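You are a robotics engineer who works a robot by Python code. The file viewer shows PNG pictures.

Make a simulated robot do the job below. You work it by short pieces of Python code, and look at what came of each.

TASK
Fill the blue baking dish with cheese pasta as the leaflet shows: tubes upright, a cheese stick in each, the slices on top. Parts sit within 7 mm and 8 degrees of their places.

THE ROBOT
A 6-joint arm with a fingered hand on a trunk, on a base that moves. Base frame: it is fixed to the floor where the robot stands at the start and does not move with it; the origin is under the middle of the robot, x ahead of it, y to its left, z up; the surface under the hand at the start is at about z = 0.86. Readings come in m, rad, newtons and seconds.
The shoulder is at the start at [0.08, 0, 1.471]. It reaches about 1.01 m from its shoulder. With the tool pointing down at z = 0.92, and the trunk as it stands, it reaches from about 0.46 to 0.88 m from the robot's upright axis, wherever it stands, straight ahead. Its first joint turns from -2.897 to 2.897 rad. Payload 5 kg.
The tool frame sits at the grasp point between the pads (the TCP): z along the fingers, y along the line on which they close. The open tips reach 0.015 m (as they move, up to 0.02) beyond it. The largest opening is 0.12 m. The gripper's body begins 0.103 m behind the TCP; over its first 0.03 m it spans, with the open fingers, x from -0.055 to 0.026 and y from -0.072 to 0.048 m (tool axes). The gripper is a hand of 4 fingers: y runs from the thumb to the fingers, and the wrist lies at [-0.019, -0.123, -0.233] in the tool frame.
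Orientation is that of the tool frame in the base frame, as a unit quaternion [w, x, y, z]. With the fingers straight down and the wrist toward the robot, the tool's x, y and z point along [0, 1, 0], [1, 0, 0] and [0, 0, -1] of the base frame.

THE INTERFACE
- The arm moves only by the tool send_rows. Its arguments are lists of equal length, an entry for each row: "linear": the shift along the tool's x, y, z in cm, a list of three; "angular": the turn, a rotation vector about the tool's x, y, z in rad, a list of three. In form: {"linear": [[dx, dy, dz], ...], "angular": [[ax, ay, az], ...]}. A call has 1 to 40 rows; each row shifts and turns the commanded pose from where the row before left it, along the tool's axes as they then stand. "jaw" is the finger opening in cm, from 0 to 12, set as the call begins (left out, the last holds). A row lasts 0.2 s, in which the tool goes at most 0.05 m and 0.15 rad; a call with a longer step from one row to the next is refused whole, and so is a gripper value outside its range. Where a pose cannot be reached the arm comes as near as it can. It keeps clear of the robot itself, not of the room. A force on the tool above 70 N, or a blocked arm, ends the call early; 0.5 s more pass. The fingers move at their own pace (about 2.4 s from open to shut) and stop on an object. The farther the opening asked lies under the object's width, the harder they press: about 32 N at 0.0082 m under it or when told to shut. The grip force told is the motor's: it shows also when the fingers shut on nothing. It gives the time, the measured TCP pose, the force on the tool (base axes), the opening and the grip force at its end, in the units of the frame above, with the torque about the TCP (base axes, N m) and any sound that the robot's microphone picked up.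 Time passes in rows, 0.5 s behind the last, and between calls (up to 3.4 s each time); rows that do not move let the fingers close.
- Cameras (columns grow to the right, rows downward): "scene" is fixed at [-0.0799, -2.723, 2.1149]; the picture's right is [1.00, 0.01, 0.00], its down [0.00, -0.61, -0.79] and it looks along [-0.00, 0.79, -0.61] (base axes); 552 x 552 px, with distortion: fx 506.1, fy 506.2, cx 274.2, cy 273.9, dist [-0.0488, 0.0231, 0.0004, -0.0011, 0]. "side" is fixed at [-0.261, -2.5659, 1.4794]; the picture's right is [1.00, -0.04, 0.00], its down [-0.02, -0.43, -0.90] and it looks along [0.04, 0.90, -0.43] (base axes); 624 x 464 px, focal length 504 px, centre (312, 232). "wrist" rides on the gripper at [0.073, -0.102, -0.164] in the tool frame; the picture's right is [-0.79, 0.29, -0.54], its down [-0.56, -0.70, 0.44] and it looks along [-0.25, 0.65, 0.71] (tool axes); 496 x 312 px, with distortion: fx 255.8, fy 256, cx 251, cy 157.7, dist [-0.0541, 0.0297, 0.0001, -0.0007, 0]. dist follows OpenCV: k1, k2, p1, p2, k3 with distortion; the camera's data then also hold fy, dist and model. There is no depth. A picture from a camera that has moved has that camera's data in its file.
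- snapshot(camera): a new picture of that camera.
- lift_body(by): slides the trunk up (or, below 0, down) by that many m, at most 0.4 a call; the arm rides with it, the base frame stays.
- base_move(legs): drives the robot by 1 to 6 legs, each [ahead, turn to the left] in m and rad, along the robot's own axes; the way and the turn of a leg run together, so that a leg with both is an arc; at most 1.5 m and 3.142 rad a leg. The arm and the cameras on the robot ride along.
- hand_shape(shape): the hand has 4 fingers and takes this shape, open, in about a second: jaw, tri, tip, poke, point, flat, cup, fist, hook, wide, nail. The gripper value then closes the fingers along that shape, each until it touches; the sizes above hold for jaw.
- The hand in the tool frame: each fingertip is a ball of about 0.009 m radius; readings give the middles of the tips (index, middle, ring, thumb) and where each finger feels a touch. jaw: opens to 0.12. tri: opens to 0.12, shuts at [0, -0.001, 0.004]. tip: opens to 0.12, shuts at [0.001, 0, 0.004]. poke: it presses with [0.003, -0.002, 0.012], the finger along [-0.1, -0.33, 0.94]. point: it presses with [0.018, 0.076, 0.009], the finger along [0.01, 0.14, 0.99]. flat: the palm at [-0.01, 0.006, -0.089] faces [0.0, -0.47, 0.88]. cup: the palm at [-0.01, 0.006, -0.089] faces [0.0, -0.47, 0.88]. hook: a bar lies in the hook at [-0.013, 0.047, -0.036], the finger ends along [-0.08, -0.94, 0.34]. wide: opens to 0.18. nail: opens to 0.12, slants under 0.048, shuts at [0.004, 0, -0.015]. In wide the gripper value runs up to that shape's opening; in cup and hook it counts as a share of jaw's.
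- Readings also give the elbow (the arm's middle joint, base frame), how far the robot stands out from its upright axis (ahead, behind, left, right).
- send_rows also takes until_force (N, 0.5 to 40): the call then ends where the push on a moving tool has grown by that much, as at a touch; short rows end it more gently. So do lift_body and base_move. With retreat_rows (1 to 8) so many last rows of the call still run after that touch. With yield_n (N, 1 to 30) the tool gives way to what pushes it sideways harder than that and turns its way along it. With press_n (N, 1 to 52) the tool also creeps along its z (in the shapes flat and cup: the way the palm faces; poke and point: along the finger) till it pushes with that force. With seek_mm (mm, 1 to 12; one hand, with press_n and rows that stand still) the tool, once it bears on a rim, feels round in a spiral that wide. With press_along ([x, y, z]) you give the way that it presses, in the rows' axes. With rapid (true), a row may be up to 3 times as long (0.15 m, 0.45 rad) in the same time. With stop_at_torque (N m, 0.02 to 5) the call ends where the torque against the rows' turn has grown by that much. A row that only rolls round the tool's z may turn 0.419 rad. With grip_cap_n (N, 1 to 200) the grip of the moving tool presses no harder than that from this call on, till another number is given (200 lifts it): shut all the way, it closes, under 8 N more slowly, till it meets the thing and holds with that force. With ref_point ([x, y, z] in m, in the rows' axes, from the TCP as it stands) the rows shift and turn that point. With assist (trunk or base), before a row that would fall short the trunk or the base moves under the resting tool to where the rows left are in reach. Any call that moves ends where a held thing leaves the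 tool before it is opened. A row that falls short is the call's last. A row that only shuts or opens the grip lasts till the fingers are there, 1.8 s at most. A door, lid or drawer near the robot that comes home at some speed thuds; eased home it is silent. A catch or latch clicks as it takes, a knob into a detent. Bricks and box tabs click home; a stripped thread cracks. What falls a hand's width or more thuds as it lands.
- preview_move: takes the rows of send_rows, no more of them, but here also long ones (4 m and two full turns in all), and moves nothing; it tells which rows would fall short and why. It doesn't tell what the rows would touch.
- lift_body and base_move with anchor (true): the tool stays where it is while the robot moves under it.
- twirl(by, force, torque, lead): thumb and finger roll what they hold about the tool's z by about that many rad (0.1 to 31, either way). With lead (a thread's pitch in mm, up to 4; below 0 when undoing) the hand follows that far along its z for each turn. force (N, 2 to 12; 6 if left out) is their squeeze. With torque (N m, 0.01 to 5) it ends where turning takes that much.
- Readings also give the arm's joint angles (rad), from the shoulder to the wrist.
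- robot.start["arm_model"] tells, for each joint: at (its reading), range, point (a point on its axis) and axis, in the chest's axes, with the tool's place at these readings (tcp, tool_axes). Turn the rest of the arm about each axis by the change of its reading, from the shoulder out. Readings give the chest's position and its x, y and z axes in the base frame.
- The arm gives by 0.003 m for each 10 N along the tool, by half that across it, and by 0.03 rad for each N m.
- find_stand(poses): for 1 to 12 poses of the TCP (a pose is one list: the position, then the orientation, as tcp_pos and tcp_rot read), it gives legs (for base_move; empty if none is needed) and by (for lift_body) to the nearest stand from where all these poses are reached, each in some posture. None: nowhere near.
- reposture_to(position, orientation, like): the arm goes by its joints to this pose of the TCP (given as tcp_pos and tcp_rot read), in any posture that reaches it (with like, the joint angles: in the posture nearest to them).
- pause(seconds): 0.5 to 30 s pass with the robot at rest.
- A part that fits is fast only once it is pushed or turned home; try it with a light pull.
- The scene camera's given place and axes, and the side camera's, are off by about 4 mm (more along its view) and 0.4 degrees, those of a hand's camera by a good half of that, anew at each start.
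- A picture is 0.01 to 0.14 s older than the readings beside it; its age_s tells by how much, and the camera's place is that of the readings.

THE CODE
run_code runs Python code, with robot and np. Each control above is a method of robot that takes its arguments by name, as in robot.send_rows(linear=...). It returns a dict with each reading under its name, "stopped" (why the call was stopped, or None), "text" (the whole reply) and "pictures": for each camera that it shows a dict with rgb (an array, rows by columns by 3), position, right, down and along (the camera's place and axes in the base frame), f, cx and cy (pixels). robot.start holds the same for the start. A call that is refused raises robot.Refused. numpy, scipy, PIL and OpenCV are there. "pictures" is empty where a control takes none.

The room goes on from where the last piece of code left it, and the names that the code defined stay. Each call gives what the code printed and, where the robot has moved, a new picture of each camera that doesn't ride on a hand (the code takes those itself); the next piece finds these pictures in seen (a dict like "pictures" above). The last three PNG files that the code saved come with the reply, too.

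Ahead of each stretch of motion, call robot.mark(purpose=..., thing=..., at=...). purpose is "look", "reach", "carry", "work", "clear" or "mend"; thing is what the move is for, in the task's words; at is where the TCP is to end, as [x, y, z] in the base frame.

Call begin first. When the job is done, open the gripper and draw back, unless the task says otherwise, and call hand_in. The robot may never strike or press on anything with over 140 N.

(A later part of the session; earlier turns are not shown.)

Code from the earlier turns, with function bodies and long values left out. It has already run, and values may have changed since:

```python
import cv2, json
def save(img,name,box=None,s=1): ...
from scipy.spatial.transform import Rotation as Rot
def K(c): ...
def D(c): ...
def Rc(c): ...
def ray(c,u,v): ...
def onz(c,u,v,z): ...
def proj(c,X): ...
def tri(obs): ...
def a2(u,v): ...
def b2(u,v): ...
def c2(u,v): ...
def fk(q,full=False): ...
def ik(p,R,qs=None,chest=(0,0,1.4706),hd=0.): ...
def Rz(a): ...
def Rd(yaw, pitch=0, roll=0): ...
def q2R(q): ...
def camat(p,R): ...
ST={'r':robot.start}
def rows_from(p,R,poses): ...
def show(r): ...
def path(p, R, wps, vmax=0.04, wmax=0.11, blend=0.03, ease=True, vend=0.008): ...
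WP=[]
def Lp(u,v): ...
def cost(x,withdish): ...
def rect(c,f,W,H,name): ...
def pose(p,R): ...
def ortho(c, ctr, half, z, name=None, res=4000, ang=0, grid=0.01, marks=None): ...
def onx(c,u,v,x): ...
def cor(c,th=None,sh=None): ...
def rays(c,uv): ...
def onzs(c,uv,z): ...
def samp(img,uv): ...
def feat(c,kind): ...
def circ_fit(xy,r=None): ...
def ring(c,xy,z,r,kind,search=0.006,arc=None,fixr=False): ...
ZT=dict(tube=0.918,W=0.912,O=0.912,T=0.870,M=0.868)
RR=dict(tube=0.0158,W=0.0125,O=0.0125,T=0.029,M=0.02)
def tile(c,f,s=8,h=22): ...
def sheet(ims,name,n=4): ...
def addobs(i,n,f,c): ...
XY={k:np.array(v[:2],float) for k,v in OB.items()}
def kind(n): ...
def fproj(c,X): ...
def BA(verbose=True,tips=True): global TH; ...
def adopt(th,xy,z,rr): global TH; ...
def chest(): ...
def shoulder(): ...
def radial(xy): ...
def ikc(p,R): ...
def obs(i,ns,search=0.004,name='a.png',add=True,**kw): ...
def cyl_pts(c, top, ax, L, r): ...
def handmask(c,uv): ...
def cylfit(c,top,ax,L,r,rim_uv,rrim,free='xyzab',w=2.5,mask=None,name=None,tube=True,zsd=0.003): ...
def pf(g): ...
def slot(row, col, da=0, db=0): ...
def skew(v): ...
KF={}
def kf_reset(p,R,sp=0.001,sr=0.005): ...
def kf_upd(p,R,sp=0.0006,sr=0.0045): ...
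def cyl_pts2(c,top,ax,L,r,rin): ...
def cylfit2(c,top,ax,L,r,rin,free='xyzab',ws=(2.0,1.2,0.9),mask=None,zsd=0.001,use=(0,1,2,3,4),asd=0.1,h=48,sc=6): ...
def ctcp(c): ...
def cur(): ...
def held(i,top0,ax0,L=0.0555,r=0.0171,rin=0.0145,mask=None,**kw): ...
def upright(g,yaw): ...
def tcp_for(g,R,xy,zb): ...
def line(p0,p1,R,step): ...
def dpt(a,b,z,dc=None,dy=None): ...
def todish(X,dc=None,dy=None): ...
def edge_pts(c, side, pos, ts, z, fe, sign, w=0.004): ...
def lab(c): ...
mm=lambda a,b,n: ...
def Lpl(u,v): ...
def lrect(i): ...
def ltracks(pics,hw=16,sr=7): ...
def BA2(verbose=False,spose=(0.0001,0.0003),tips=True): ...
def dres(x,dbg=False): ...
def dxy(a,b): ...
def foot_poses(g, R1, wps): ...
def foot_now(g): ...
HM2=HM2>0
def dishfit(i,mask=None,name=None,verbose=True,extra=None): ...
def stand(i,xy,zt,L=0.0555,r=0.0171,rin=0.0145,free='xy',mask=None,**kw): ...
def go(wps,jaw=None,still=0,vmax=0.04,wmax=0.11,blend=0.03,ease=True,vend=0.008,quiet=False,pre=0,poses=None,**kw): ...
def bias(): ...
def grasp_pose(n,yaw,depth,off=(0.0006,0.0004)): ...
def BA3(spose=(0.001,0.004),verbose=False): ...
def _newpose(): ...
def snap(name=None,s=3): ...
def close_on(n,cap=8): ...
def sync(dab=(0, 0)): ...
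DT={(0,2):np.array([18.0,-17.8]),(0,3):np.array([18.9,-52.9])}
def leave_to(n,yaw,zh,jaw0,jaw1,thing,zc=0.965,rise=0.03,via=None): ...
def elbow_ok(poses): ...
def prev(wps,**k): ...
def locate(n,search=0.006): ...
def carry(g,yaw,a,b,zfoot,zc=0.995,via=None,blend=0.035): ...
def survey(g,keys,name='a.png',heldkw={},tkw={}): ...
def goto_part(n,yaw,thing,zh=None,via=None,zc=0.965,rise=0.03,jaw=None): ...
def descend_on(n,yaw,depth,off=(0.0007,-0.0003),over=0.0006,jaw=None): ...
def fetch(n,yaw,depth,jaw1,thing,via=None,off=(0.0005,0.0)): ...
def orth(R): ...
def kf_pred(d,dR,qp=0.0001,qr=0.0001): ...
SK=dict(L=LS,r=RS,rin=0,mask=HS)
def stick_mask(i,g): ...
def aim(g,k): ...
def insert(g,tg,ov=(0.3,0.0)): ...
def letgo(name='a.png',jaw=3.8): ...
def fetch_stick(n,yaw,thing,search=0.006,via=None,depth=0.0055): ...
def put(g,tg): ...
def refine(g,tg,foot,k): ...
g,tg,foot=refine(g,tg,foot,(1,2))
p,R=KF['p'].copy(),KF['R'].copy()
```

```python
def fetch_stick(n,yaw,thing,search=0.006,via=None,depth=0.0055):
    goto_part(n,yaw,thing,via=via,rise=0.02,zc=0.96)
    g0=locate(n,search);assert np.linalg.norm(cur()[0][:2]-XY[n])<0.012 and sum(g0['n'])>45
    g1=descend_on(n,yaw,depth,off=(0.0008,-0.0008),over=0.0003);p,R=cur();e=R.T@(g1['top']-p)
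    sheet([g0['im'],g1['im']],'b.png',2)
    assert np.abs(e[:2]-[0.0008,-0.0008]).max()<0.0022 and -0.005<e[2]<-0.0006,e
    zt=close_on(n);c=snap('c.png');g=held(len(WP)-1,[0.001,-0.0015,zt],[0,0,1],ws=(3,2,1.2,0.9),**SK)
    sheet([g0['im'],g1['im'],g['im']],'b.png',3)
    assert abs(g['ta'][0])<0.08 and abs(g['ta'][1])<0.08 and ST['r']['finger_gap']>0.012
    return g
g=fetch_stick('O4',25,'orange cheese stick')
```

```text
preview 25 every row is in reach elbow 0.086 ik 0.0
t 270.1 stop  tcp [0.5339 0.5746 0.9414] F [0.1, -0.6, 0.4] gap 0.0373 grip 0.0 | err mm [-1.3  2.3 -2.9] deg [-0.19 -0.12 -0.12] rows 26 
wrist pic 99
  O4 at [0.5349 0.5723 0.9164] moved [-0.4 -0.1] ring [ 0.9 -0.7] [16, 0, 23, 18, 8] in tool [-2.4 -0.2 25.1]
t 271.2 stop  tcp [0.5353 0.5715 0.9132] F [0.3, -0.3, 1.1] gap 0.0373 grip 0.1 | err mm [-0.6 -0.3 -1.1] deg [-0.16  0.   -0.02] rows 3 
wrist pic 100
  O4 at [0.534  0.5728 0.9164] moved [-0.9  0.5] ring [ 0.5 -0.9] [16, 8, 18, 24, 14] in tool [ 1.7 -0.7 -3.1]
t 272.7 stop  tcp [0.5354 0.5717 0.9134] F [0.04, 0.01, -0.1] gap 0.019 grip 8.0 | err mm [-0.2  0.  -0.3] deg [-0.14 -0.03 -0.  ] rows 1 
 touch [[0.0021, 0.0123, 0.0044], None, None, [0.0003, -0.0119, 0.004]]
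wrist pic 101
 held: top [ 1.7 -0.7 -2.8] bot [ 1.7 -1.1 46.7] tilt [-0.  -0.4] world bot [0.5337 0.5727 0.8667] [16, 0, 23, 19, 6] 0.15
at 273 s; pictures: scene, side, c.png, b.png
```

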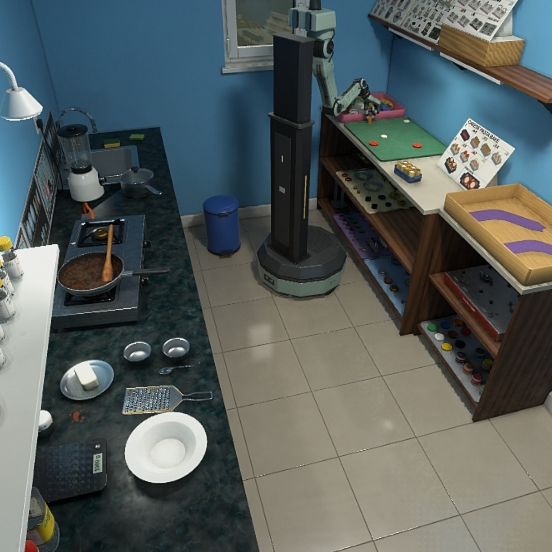

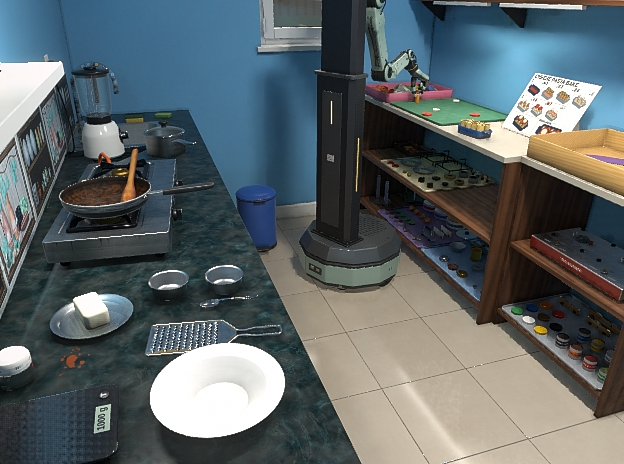

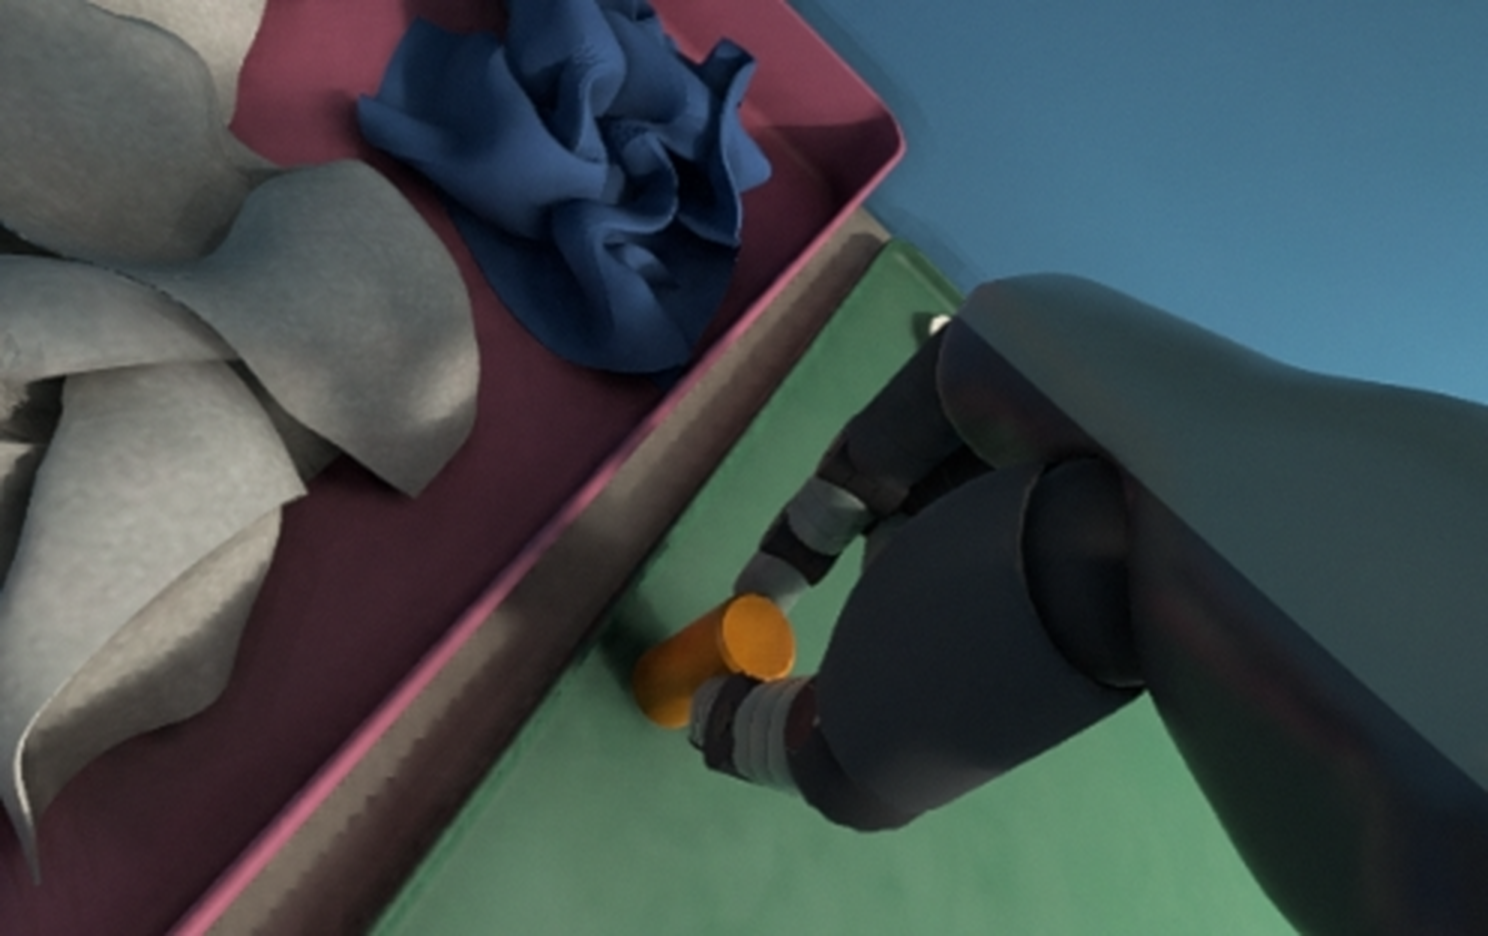

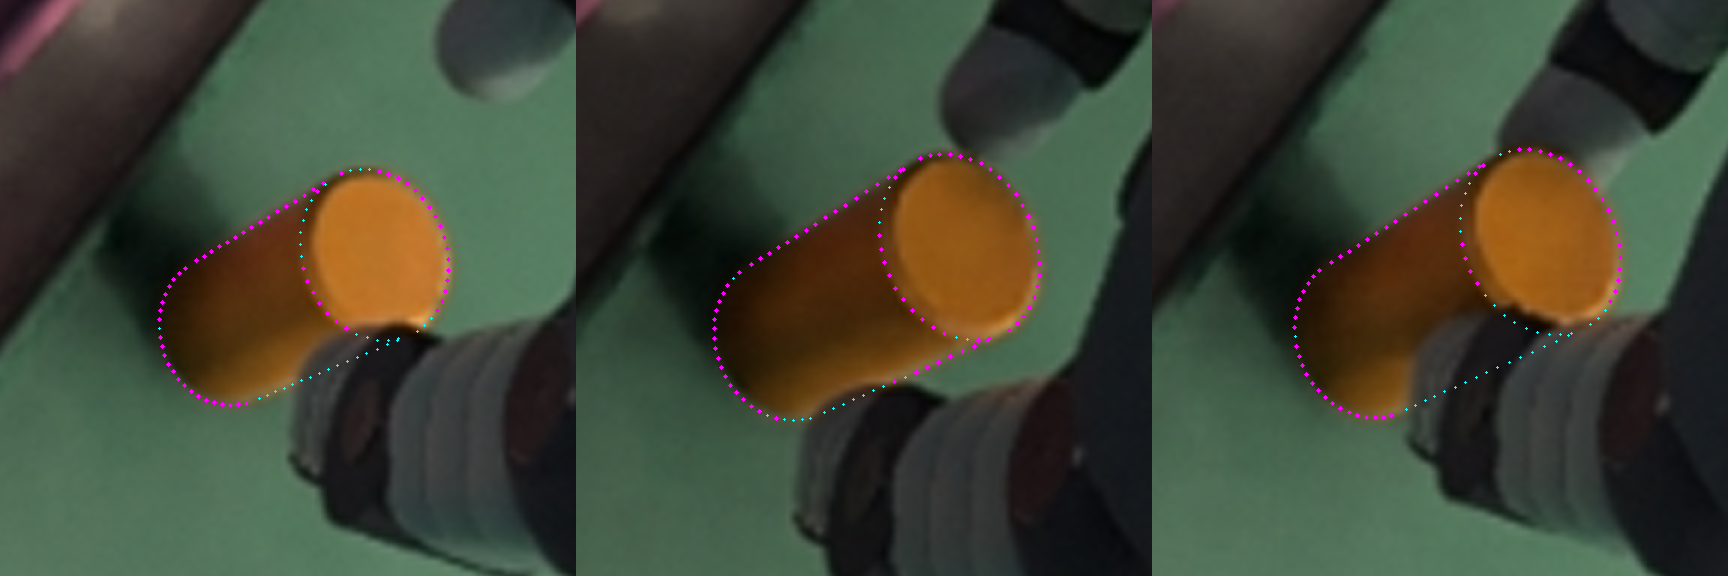

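```python
r,R1=carry(g,-25,*DT[(0,3)],0.9315)
g,tg,foot=aim(g,(0,3))
```

```text
preview 27 every row is in reach elbow 0.113 ik 0.0
t 278.5 stop  tcp [ 0.6687 -0.2459  0.9826] F [-0.1, -0.1, 0.3] gap 0.0183 grip 8.1 | err mm [ 0.3 -2.4  4.4] deg [-0.29  0.11 -0.18] rows 28 
wrist pic 102
 held: top [ 2.6 -0.6 -2.7] bot [ 3.  -1.  46.8] tilt [ 0.4 -0.6] world bot [ 0.6692 -0.2431  0.9358] [16, 0, 23, 23, 8] 0.11
  shifts {(0, 0): ([-0.3, -0.1], 35), (0, 1): ([-0.2, -0.1], 40), (0, 2): ([-0.2, -0.7], 40), (0, 3): ([-0.4, 0.0], 22), (1, 2): ([-0.5, 0.2], 40), (1, 3): ([-0.9, 0.8], 24)}
 dish 102 shift ab mm [-0.29 -0.16] yaw -0.1 sd [0.08 0.15 0.08] {('a', 1, False): (30, -0.02), ('a', -1, False): (6, -0.07), ('b', 1, False): (4, -0.0)}
  target by group [ 18.1 -53. ] own [ 18.  -52.9] 22 foot [ 18.5 -54.6] 0.9358 axis [-0.1  0.2]
at 279 s; pictures: scene, side, c.png, a.png
```

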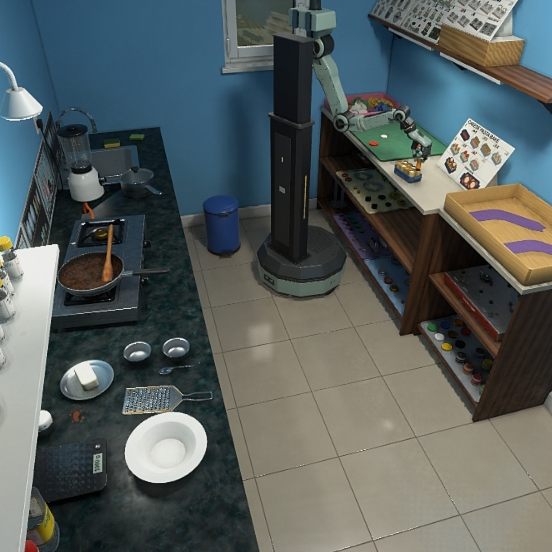

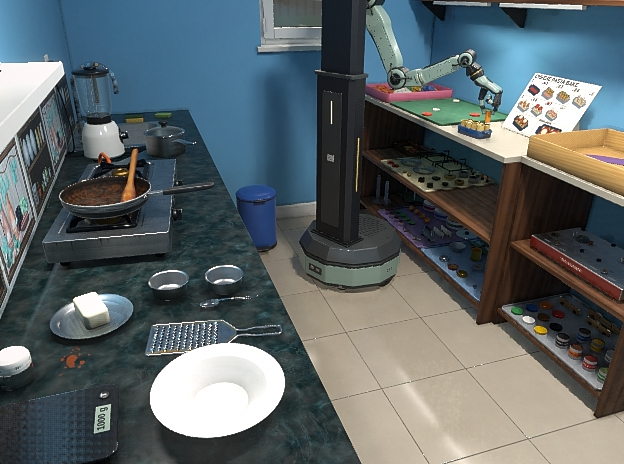

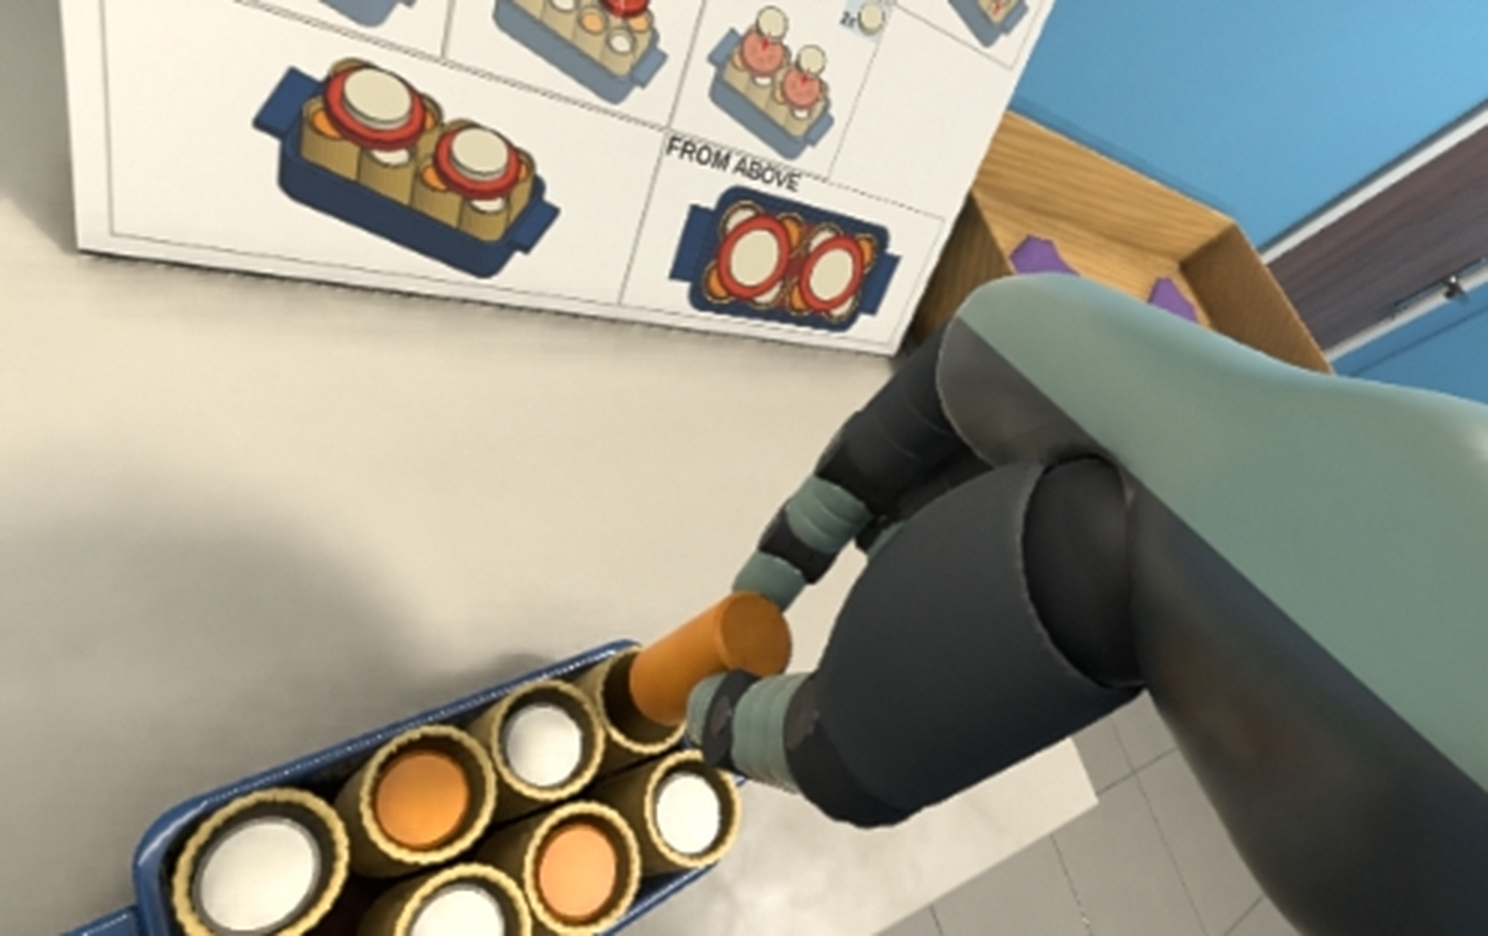

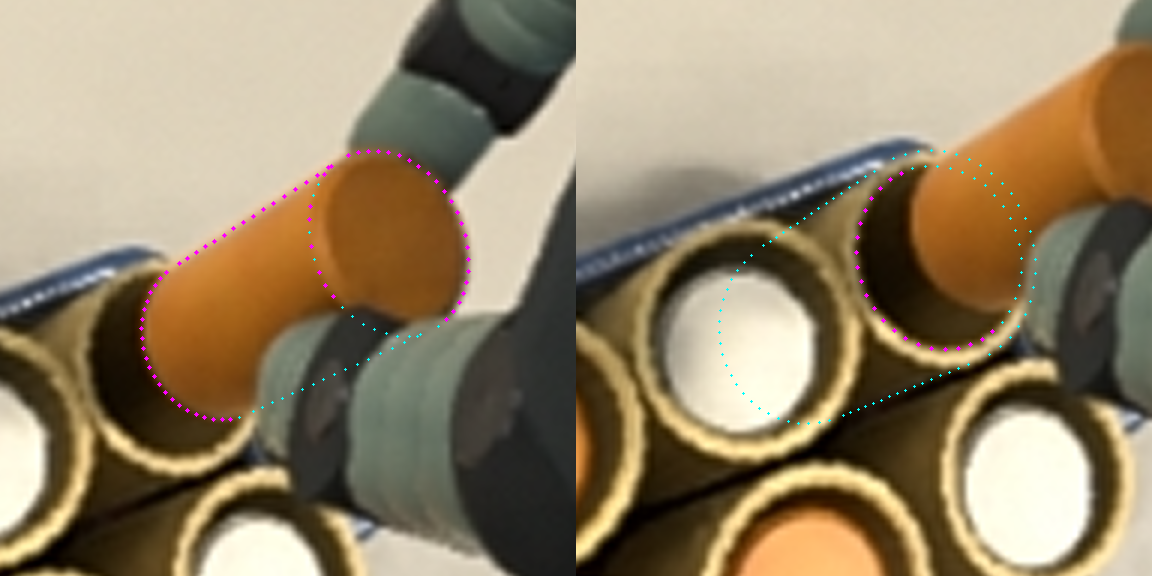

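```python
g,tg,foot=refine(g,tg,foot,(0,3)); put(g,tg)
```

```text
t 282.0 stop  tcp [ 0.6676 -0.2442  0.9368] F [-0.6, -1.1, 0.4] gap 0.0183 grip 8.2 | err mm [ 0.2  0.2 -0.7] deg [ 0.15  0.08 -0.04] rows 16 
None [ 18.2292 -52.6169   0.89  ] [[0.0035, 0.013, 0.0051], None, None, [0.0022, -0.0116, 0.0041]]
wrist pic 103
 held: top [ 2.7 -0.4 -2.7] bot [ 2.8 -1.2 46.8] tilt [ 0.1 -0.9] world bot [ 0.6679 -0.2415  0.89  ] [11, 0, 0, 23, 7] 0.12
t 283.7 stop  tcp [ 0.6675 -0.2441  0.9371] F [0.13, 0.39, -0.28] gap 0.0393 grip 0.1 | err mm [ 0.   0.2 -0. ] deg [ 0.15  0.07 -0.05] rows 1 
wrist pic 104
at 284 s; pictures: scene, side, d.png
```

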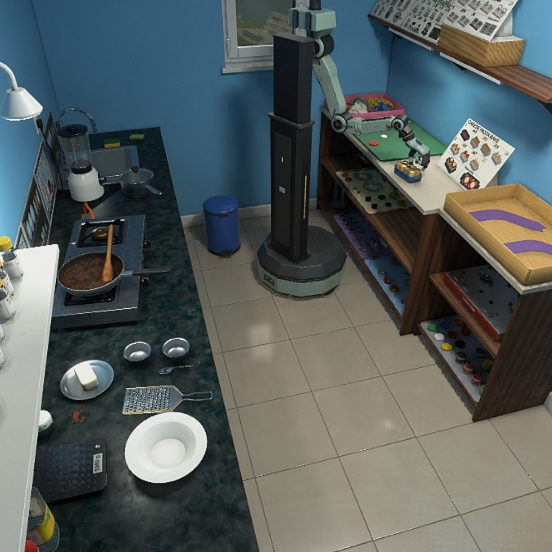

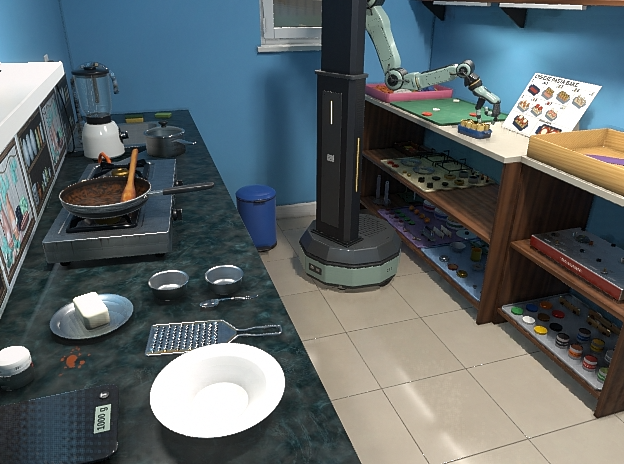

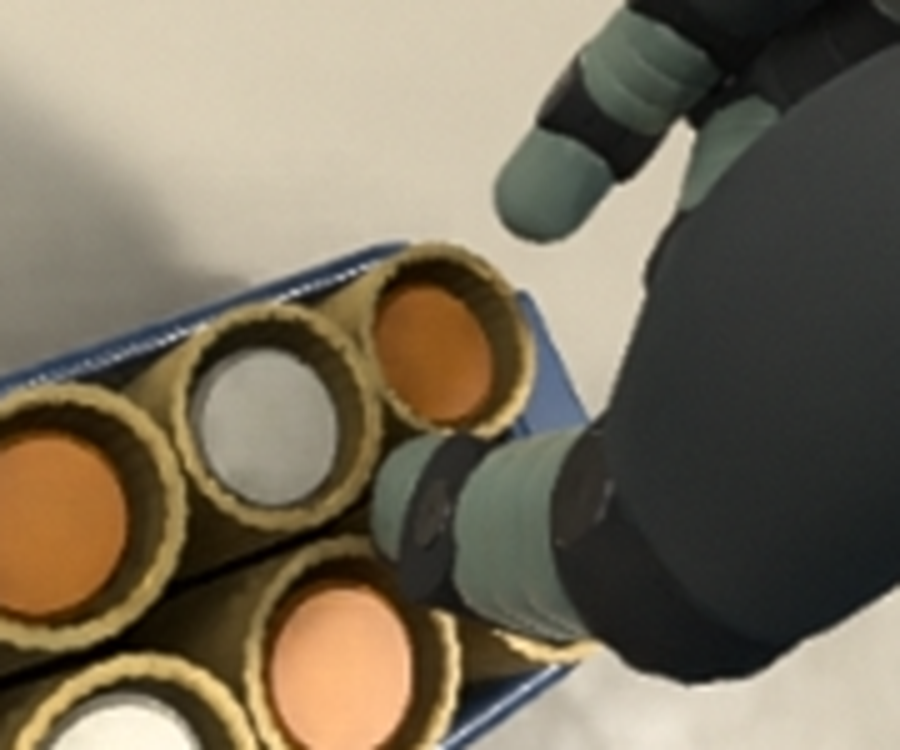

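```python
print(ST['r']['text'][:1800])
best={}
for n in ['T1','T2','M2','M1']:
    k=n[0];L=[]
    for i,c in enumerate(WP):
        cc=cor(c);P=np.r_[XY[n],ZT[k]];d=np.linalg.norm(P-np.array(cc['position']))
        if (P-np.array(cc['position']))@np.array(cc['along'])<0.05: continue
        u=fproj(cc,P)[0]
        if 25<u[0]<470 and 20<u[1]<290 and not HM2[int(u[1]),int(u[0])]: L.append((round(d,3),i,np.round(u).astype(int).tolist()))
    best[n]=sorted(L)[:6];print(n,best[n])
print(SK)
```

```text
t: 283.7
tcp_pos: [0.6676, -0.2439, 0.9374]
tcp_rot: [0.005, 0.844, 0.536, 0.001]
ft_force: [-0.3, 0.1, 0.3]
mean force: [0.13, 0.39, -0.28]
wrist_torque: [0.01, 0.03, -0.01]
finger_gap: 0.0393
grip_force: 0.1
shape: tip
fingertips: [[0.0008, 0.0287, 0.0046], [-0.0104, -0.0039, -0.0572], [-0.0325, -0.0076, -0.0661], [0.0001, -0.0295, 0.0037]]
joint angles: [1.354, 0.319, 0.0, 1.58, 0.115, -1.253, -0.188]
elbow: [0.2749, -0.0139, 1.0946]
joints allow a turn about the tool's z of: [2.269, -1.745]
trunk travel left (down, up): [-0.75, 0.09]
robot x, y, heading: [0.0848, 0.0311, 0.73]
stands out: [0.298, 0.296, 0.338, 0.655]
chest position: [0.0828, 0.0315, 1.4712]
chest axes: [[0.7454, 0.6667, 0.0], [-0.6667, 0.7454, 0.0002], [0.0001, -0.0001, 1.0]]
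T1 [(np.float64(0.21), 67, [146, 283]), (np.float64(0.21), 68, [146, 283]), (np.float64(0.215), 87, [109, 215]), (np.float64(0.215), 88, [110, 215]), (np.float64(0.238), 80, [132, 144]), (np.float64(0.239), 66, [138, 288])]
T2 [(np.float64(0.214), 61, [130, 231]), (np.float64(0.214), 62, [130, 231]), (np.float64(0.242), 60, [124, 237]), (np.float64(0.296), 18, [201, 209])]
M2 [(np.float64(0.239), 14, [173, 173]), (np.float64(0.239), 15, [173, 173]), (np.float64(0.269), 13, [164, 189]), (np.float64(0.332), 20, [258, 120]), (np.float64(0.332), 21, [258, 120]), (np.float64(0.346), 18, [163, 107])]
M1 [(np.float64(0.279), 48, [229, 155]), (np.float64(0.279), 49, [229, 155]), (np.float64(0.305), 47, [217, 167]), (np.float64(0.306), 42, [196, 96]), (np.float64(0.306), 43, [196, 96]), (np.float64(0.328), 41, [187, 113])]
{'L': 0.0495, 'r': 0.0125, 'rin': 0, 'mask': array([[False, False, False, ..., False, False, False],
       [False, False, False, ..., False, False, False],
       [False, False, False, ..., False, False, False],
       ...,
       [False, False, False, ...,  True,  True,  True],
       [False, False, False, ...,  True,  True,  True],
       [False, False, False, ...,  True,  True,  True]], shape=(312, 496))}
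at 284 s; pictures: none, as the robot has not moved
```

```python
def zoom(i,P,h=48,sc=6,gain=1.0):
    c=cor(WP[i]);m_=fproj(c,P)[0];x0,y0=int(m_[0])-h,int(m_[1])-h
    im=cv2.warpAffine(c['rgb'],np.array([[sc,0,-x0*sc+sc/2-.5],[0,sc,-y0*sc+sc/2-.5]],float),(2*h*sc,2*h*sc),flags=cv2.INTER_CUBIC)
    return np.clip(im*gain,0,255).astype(np.uint8)
ims=[zoom(i,np.r_[XY[n],0.872]) for n,i in [('T1',87),('T1',80),('T2',61),('T2',18),('M2',14),('M1',48)]]
sheet(ims,'a.png',3)
```

```text
at 284 s; pictures: a.png
```

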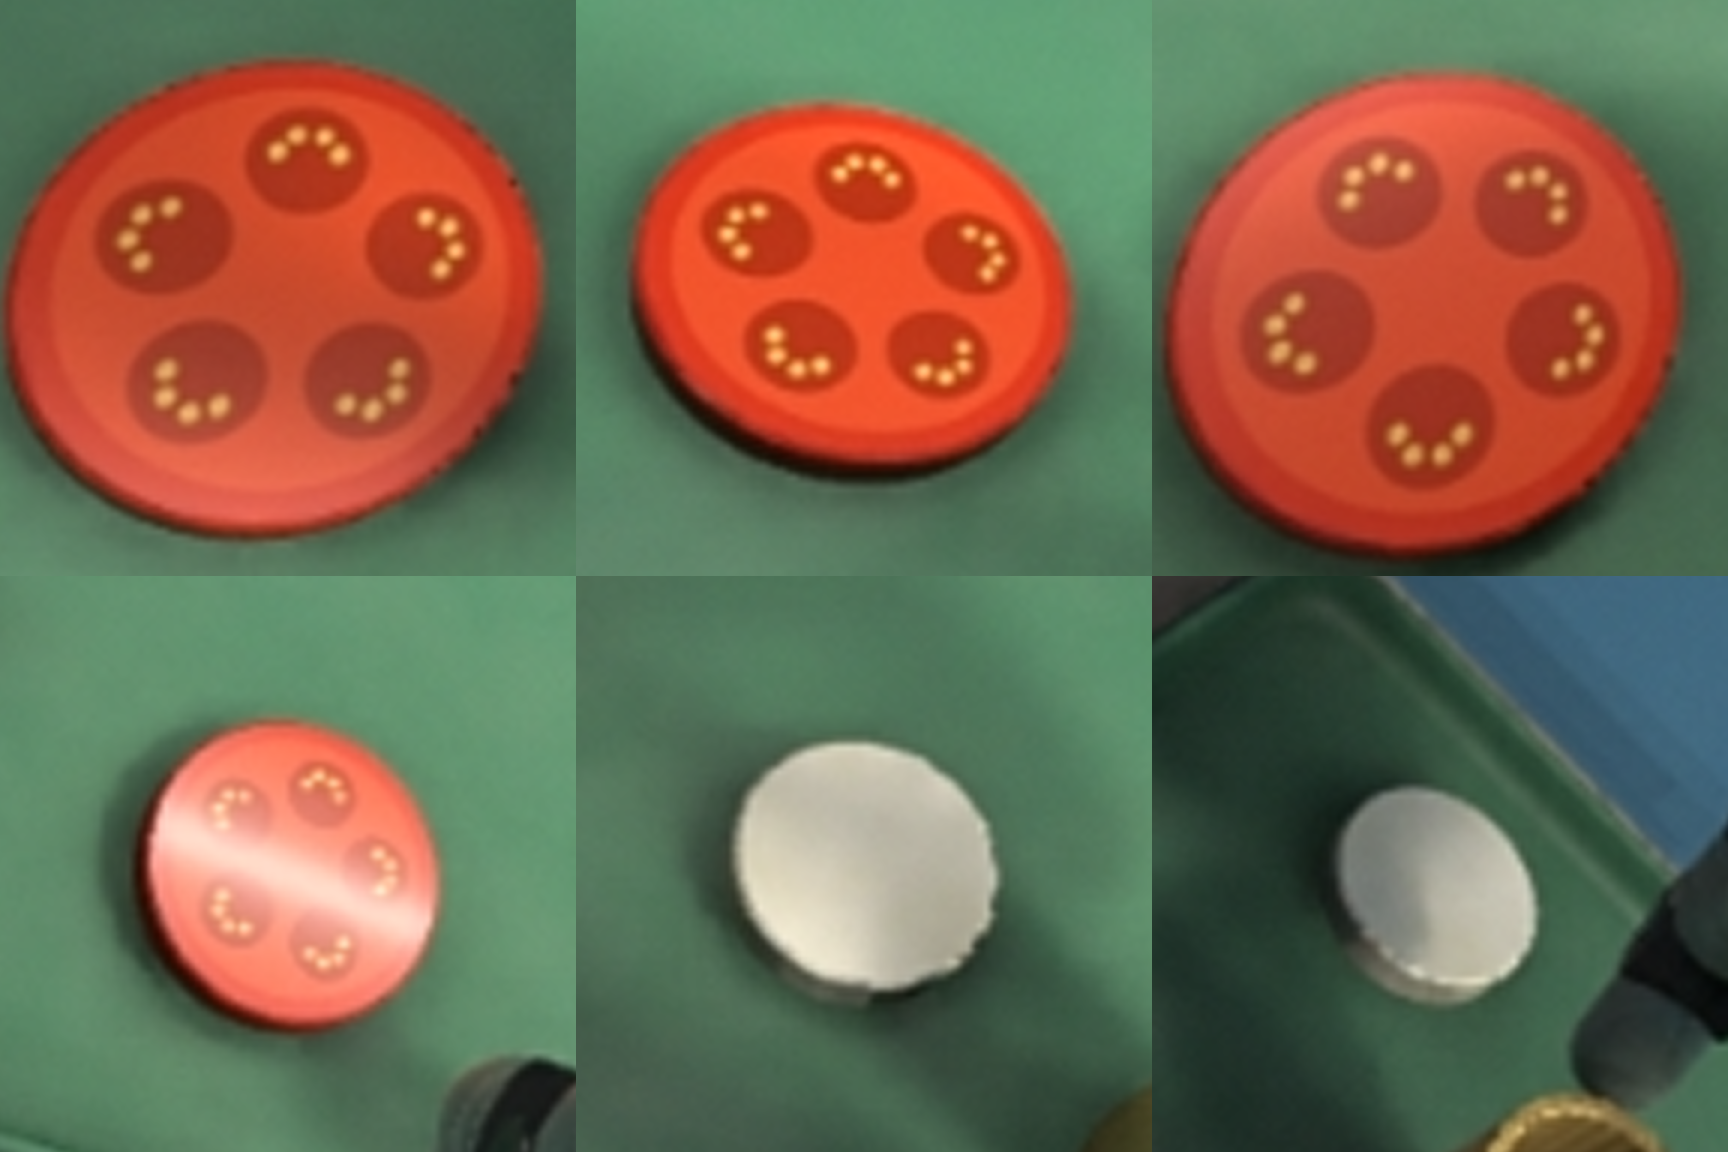

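```python
def ringim(i,f,h=60,sc=5):
    c=cor(WP[i]);m_=fproj(c,f['c'])[0];x0,y0=int(m_[0])-h,int(m_[1])-h
    im=cv2.warpAffine(c['rgb'],np.array([[sc,0,-x0*sc+sc/2-.5],[0,sc,-y0*sc+sc/2-.5]],float),(2*h*sc,2*h*sc),flags=cv2.INTER_CUBIC)
    an=np.radians(np.arange(0,360,4))
    for u,v in fproj(c,f['c']+f['r']*np.c_[np.cos(an),np.sin(an),0*an]): cv2.circle(im,(int((u-x0+.5)*sc),int((v-y0+.5)*sc)),1,(0,255,255),-1)
    for u,v in f['uv']: cv2.circle(im,(int((u-x0+.5)*sc),int((v-y0+.5)*sc)),2,(255,0,255),-1)
    return im
def locdisc(n,search=0.006,z=None,upd=True):
    c=snap('c.png');i=len(WP)-1;k=n[0];f=ring(cor(c),XY[n],ZT[k] if z is None else z,RR[k],k,search=search);f['im']=ringim(i,f)
    p,R=cur();print(' ',n,'at',f['c'],'moved',np.round(1000*(f['c'][:2]-XY[n]),1),'r',round(f['r']*1000,1),'n',f['n'],'rms',round(f['rms']*1000,2),'in tool',np.round(1000*R.T@(f['c']-p),1))
    if upd: XY[n]=f['c'][:2].copy()
    return f
for i in (67,80,87):
    f=ring(cor(WP[i]),XY['T1'],ZT['T'],RR['T'],'T');print(i,f['c'],f['r'],f['n'],f['rms'])
p,R=KF['p'].copy(),KF['R'].copy();R1=Rd(12,0.8);tg_=np.r_[XY['T1'],0.912]
wps=[((p[0],p[1],0.96),R),((tg_[0],tg_[1],0.955),R1),(tg_,R1)]
assert prev(wps,blend=0.02)
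ST['thing']='tomato slice';robot.mark(purpose='reach',thing='tomato slice',at=[*XY['T1'],0.879])
r=go(wps,blend=0.02,still=1);assert 'out of reach' not in r['text']
f=locdisc('T1');sheet([f['im']],'a.png',1)
```

```text
67 [0.7726 0.2037 0.8751] 0.028585689607800942 42 0.00018643066122753078
80 [0.7737 0.2042 0.8751] 0.028914251359990054 60 0.0002249977493018945
87 [0.7729 0.2034 0.8751] 0.028703486821820282 60 0.0002292812966042323
preview 17 every row is in reach elbow 0.116 ik 0.0
t 287.6 stop  tcp [0.7733 0.2041 0.9105] F [-0.5, 0.1, -1.1] gap 0.0393 grip 0.1 | err mm [ 0.7  0.9 -1.5] deg [ 0.04 -0.16 -0.23] rows 18 
wrist pic 105
  T1 at [0.7736 0.2036 0.8751] moved [1.1 0.4] r 28.9 n 46 rms 0.2 in tool [-0.6 -0.4 35.4]
at 288 s; pictures: scene, side, c.png, a.png
```

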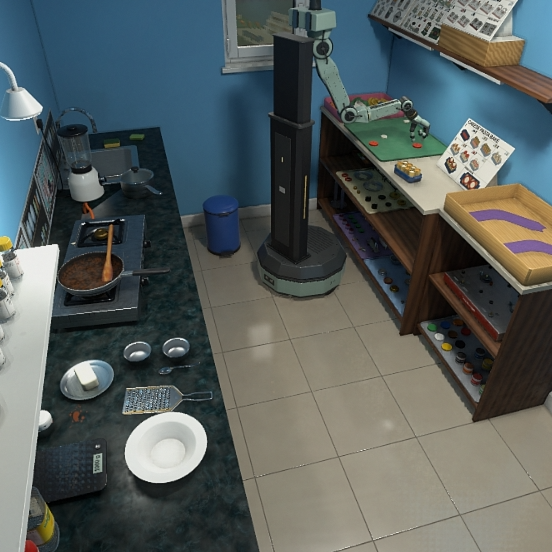

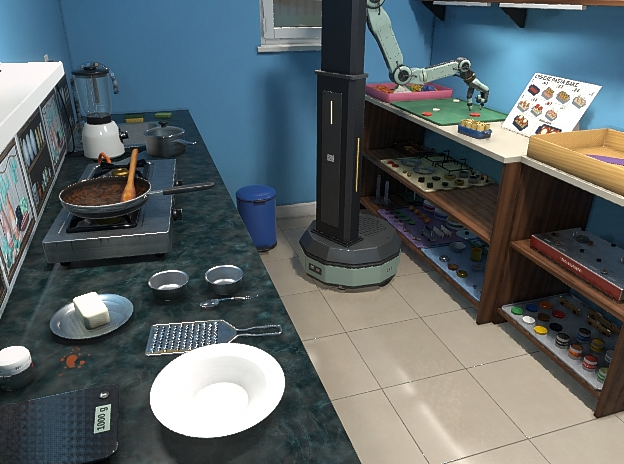

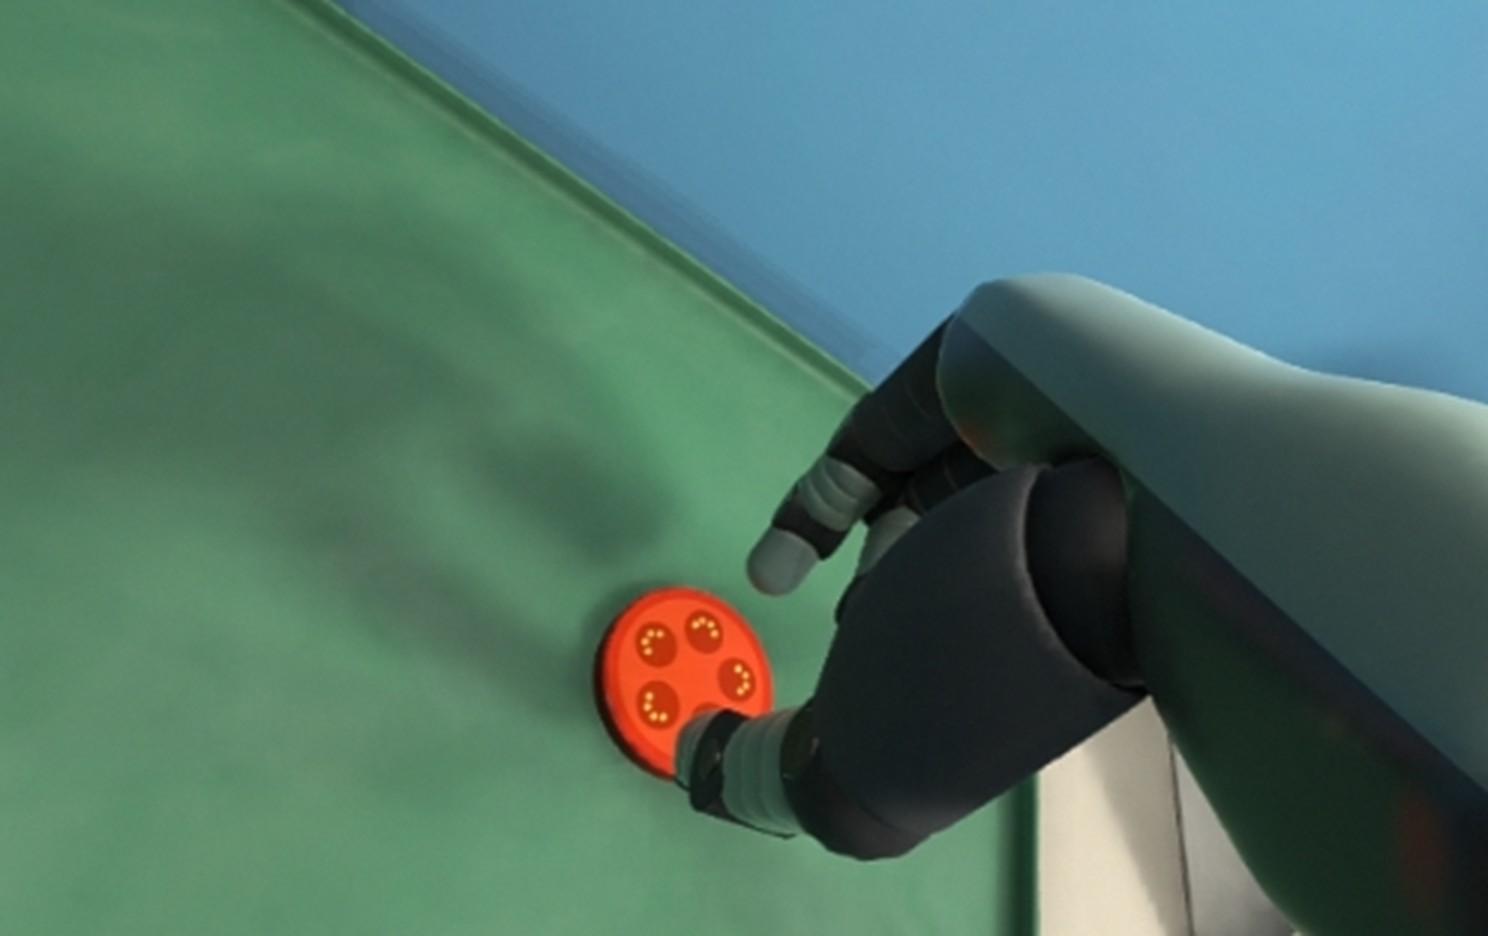

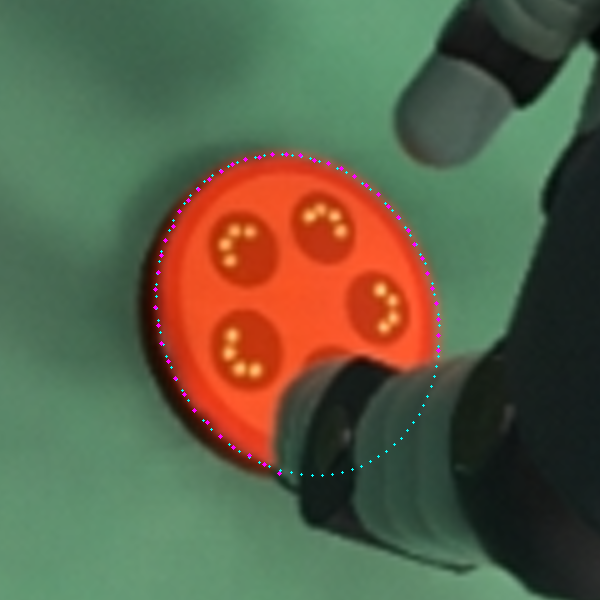

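```python
ims=[]
for i,n,r0 in [(105,'T1',0.0295),(80,'T1',0.0295),(48,'M1',0.02),(42,'M1',0.02),(20,'M2',0.02)]:
    g_=stand(i,XY[n],ZT[n[0]],L=0.008,r=r0,rin=0,free='xyLr',use=(1,3) ,ws=(1.5,1.0))
    g2=stand(i,g_['top'][:2],ZT[n[0]],L=0.008,r=r0,rin=0,free='xyLr',use=(0,1,2,3,4),ws=(1.2,0.9))
    print(i,n,g2['top'],round(g2['L']*1000,1),round(g2['r']*1000,1),g2['n'],round(g2['rms'],2));ims.append(g2['im'])
sheet(ims,'a.png',3)
```

```text
105 T1 [0.7735 0.2039 0.8751] 6.6 28.9 [16, 0, 16, 17, 15] 0.06
80 T1 [0.7735 0.2042 0.8751] 6.9 28.8 [16, 16, 16, 24, 20] 0.1
48 M1 [0.7919 0.6078 0.8735] 7.8 19.9 [16, 16, 21, 24, 20] 0.18
42 M1 [0.7927 0.6077 0.8735] 7.8 20.0 [10, 16, 23, 24, 19] 0.1
20 M2 [0.5942 0.339  0.8735] 8.0 20.1 [10, 15, 23, 24, 20] 0.14
at 288 s; pictures: a.png
```

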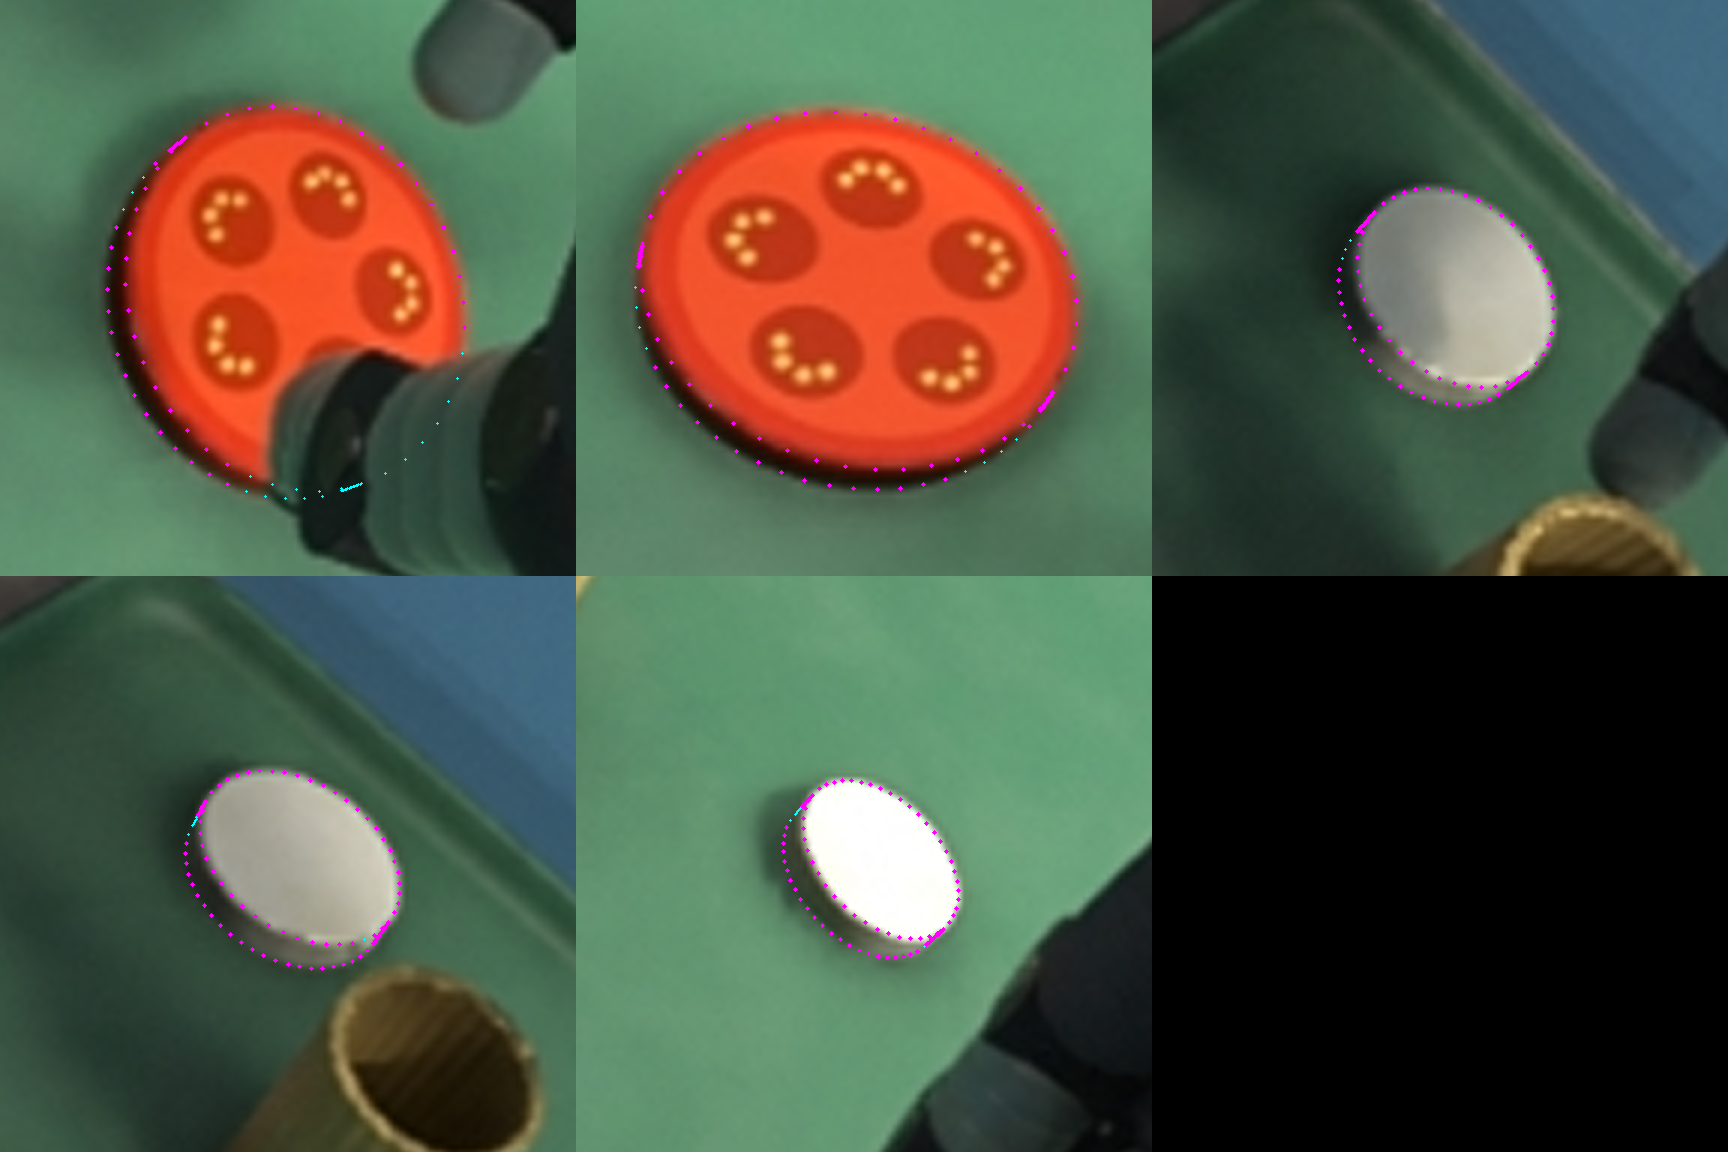

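```python
def down_to_mat(n,R1,jaw,zend=0.8765,off=(0.0008,-0.0004),uf=2.0):
    sync();k=n[0];p0,R0=KF['p'].copy(),KF['R'].copy()
    xy=XY[n]-(R1@np.array([off[0],off[1],0.004]))[:2]
    zs=list(np.linspace(p0[2],0.8835,int(np.ceil((p0[2]-0.8835)/0.005))+1)[1:])+[0.8818]+list(np.arange(0.8806,zend-1e-6,-0.001))
    ang=Rot.from_matrix(R0.T@R1).as_rotvec();P=[]
    for j,z in enumerate(zs):
        u=min(1,(j+1)/3);P.append((np.r_[p0[:2]+(xy-p0[:2])*u,z],R0@Rot.from_rotvec(ang*u).as_matrix()))
    r=go(None,poses=P,jaw=jaw,until_force=uf);print(r['stopped'],'tips',r['fingertips'],'touch',r.get('touch'));return r
r=down_to_mat('T1',Rd(12,0.8),7.0)
f=locdisc('T1',0.003);sheet([f['im']],'a.png',1)
```

```text
t 290.1 stop stopped in row 10: the force on the tool tcp [0.775  0.2025 0.8804] F [-0.7, -0.1, 0.2] gap 0.0686 grip 0.0 | err mm [ 0.8 -0.4  3.8] deg [ 0.05 -0.11 -0.22] rows 12 
stopped in row 10: the force on the tool changed by as much as was asked; the commanded pose now lies on the row's line, as far along as the tool got tips [[-0.0001, 0.0432, 0.0045], [-0.011, -0.0036, -0.0562], [-0.0325, -0.0076, -0.0661], [0.0002, -0.0453, 0.0043]] touch None
wrist pic 106
  T1 at [0.7734 0.2035 0.8751] moved [-0.2 -0. ] r 28.8 n 48 rms 0.32 in tool [ 1.4 -1.4  5.3]
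at 290 s; pictures: scene, side, c.png, a.png
```

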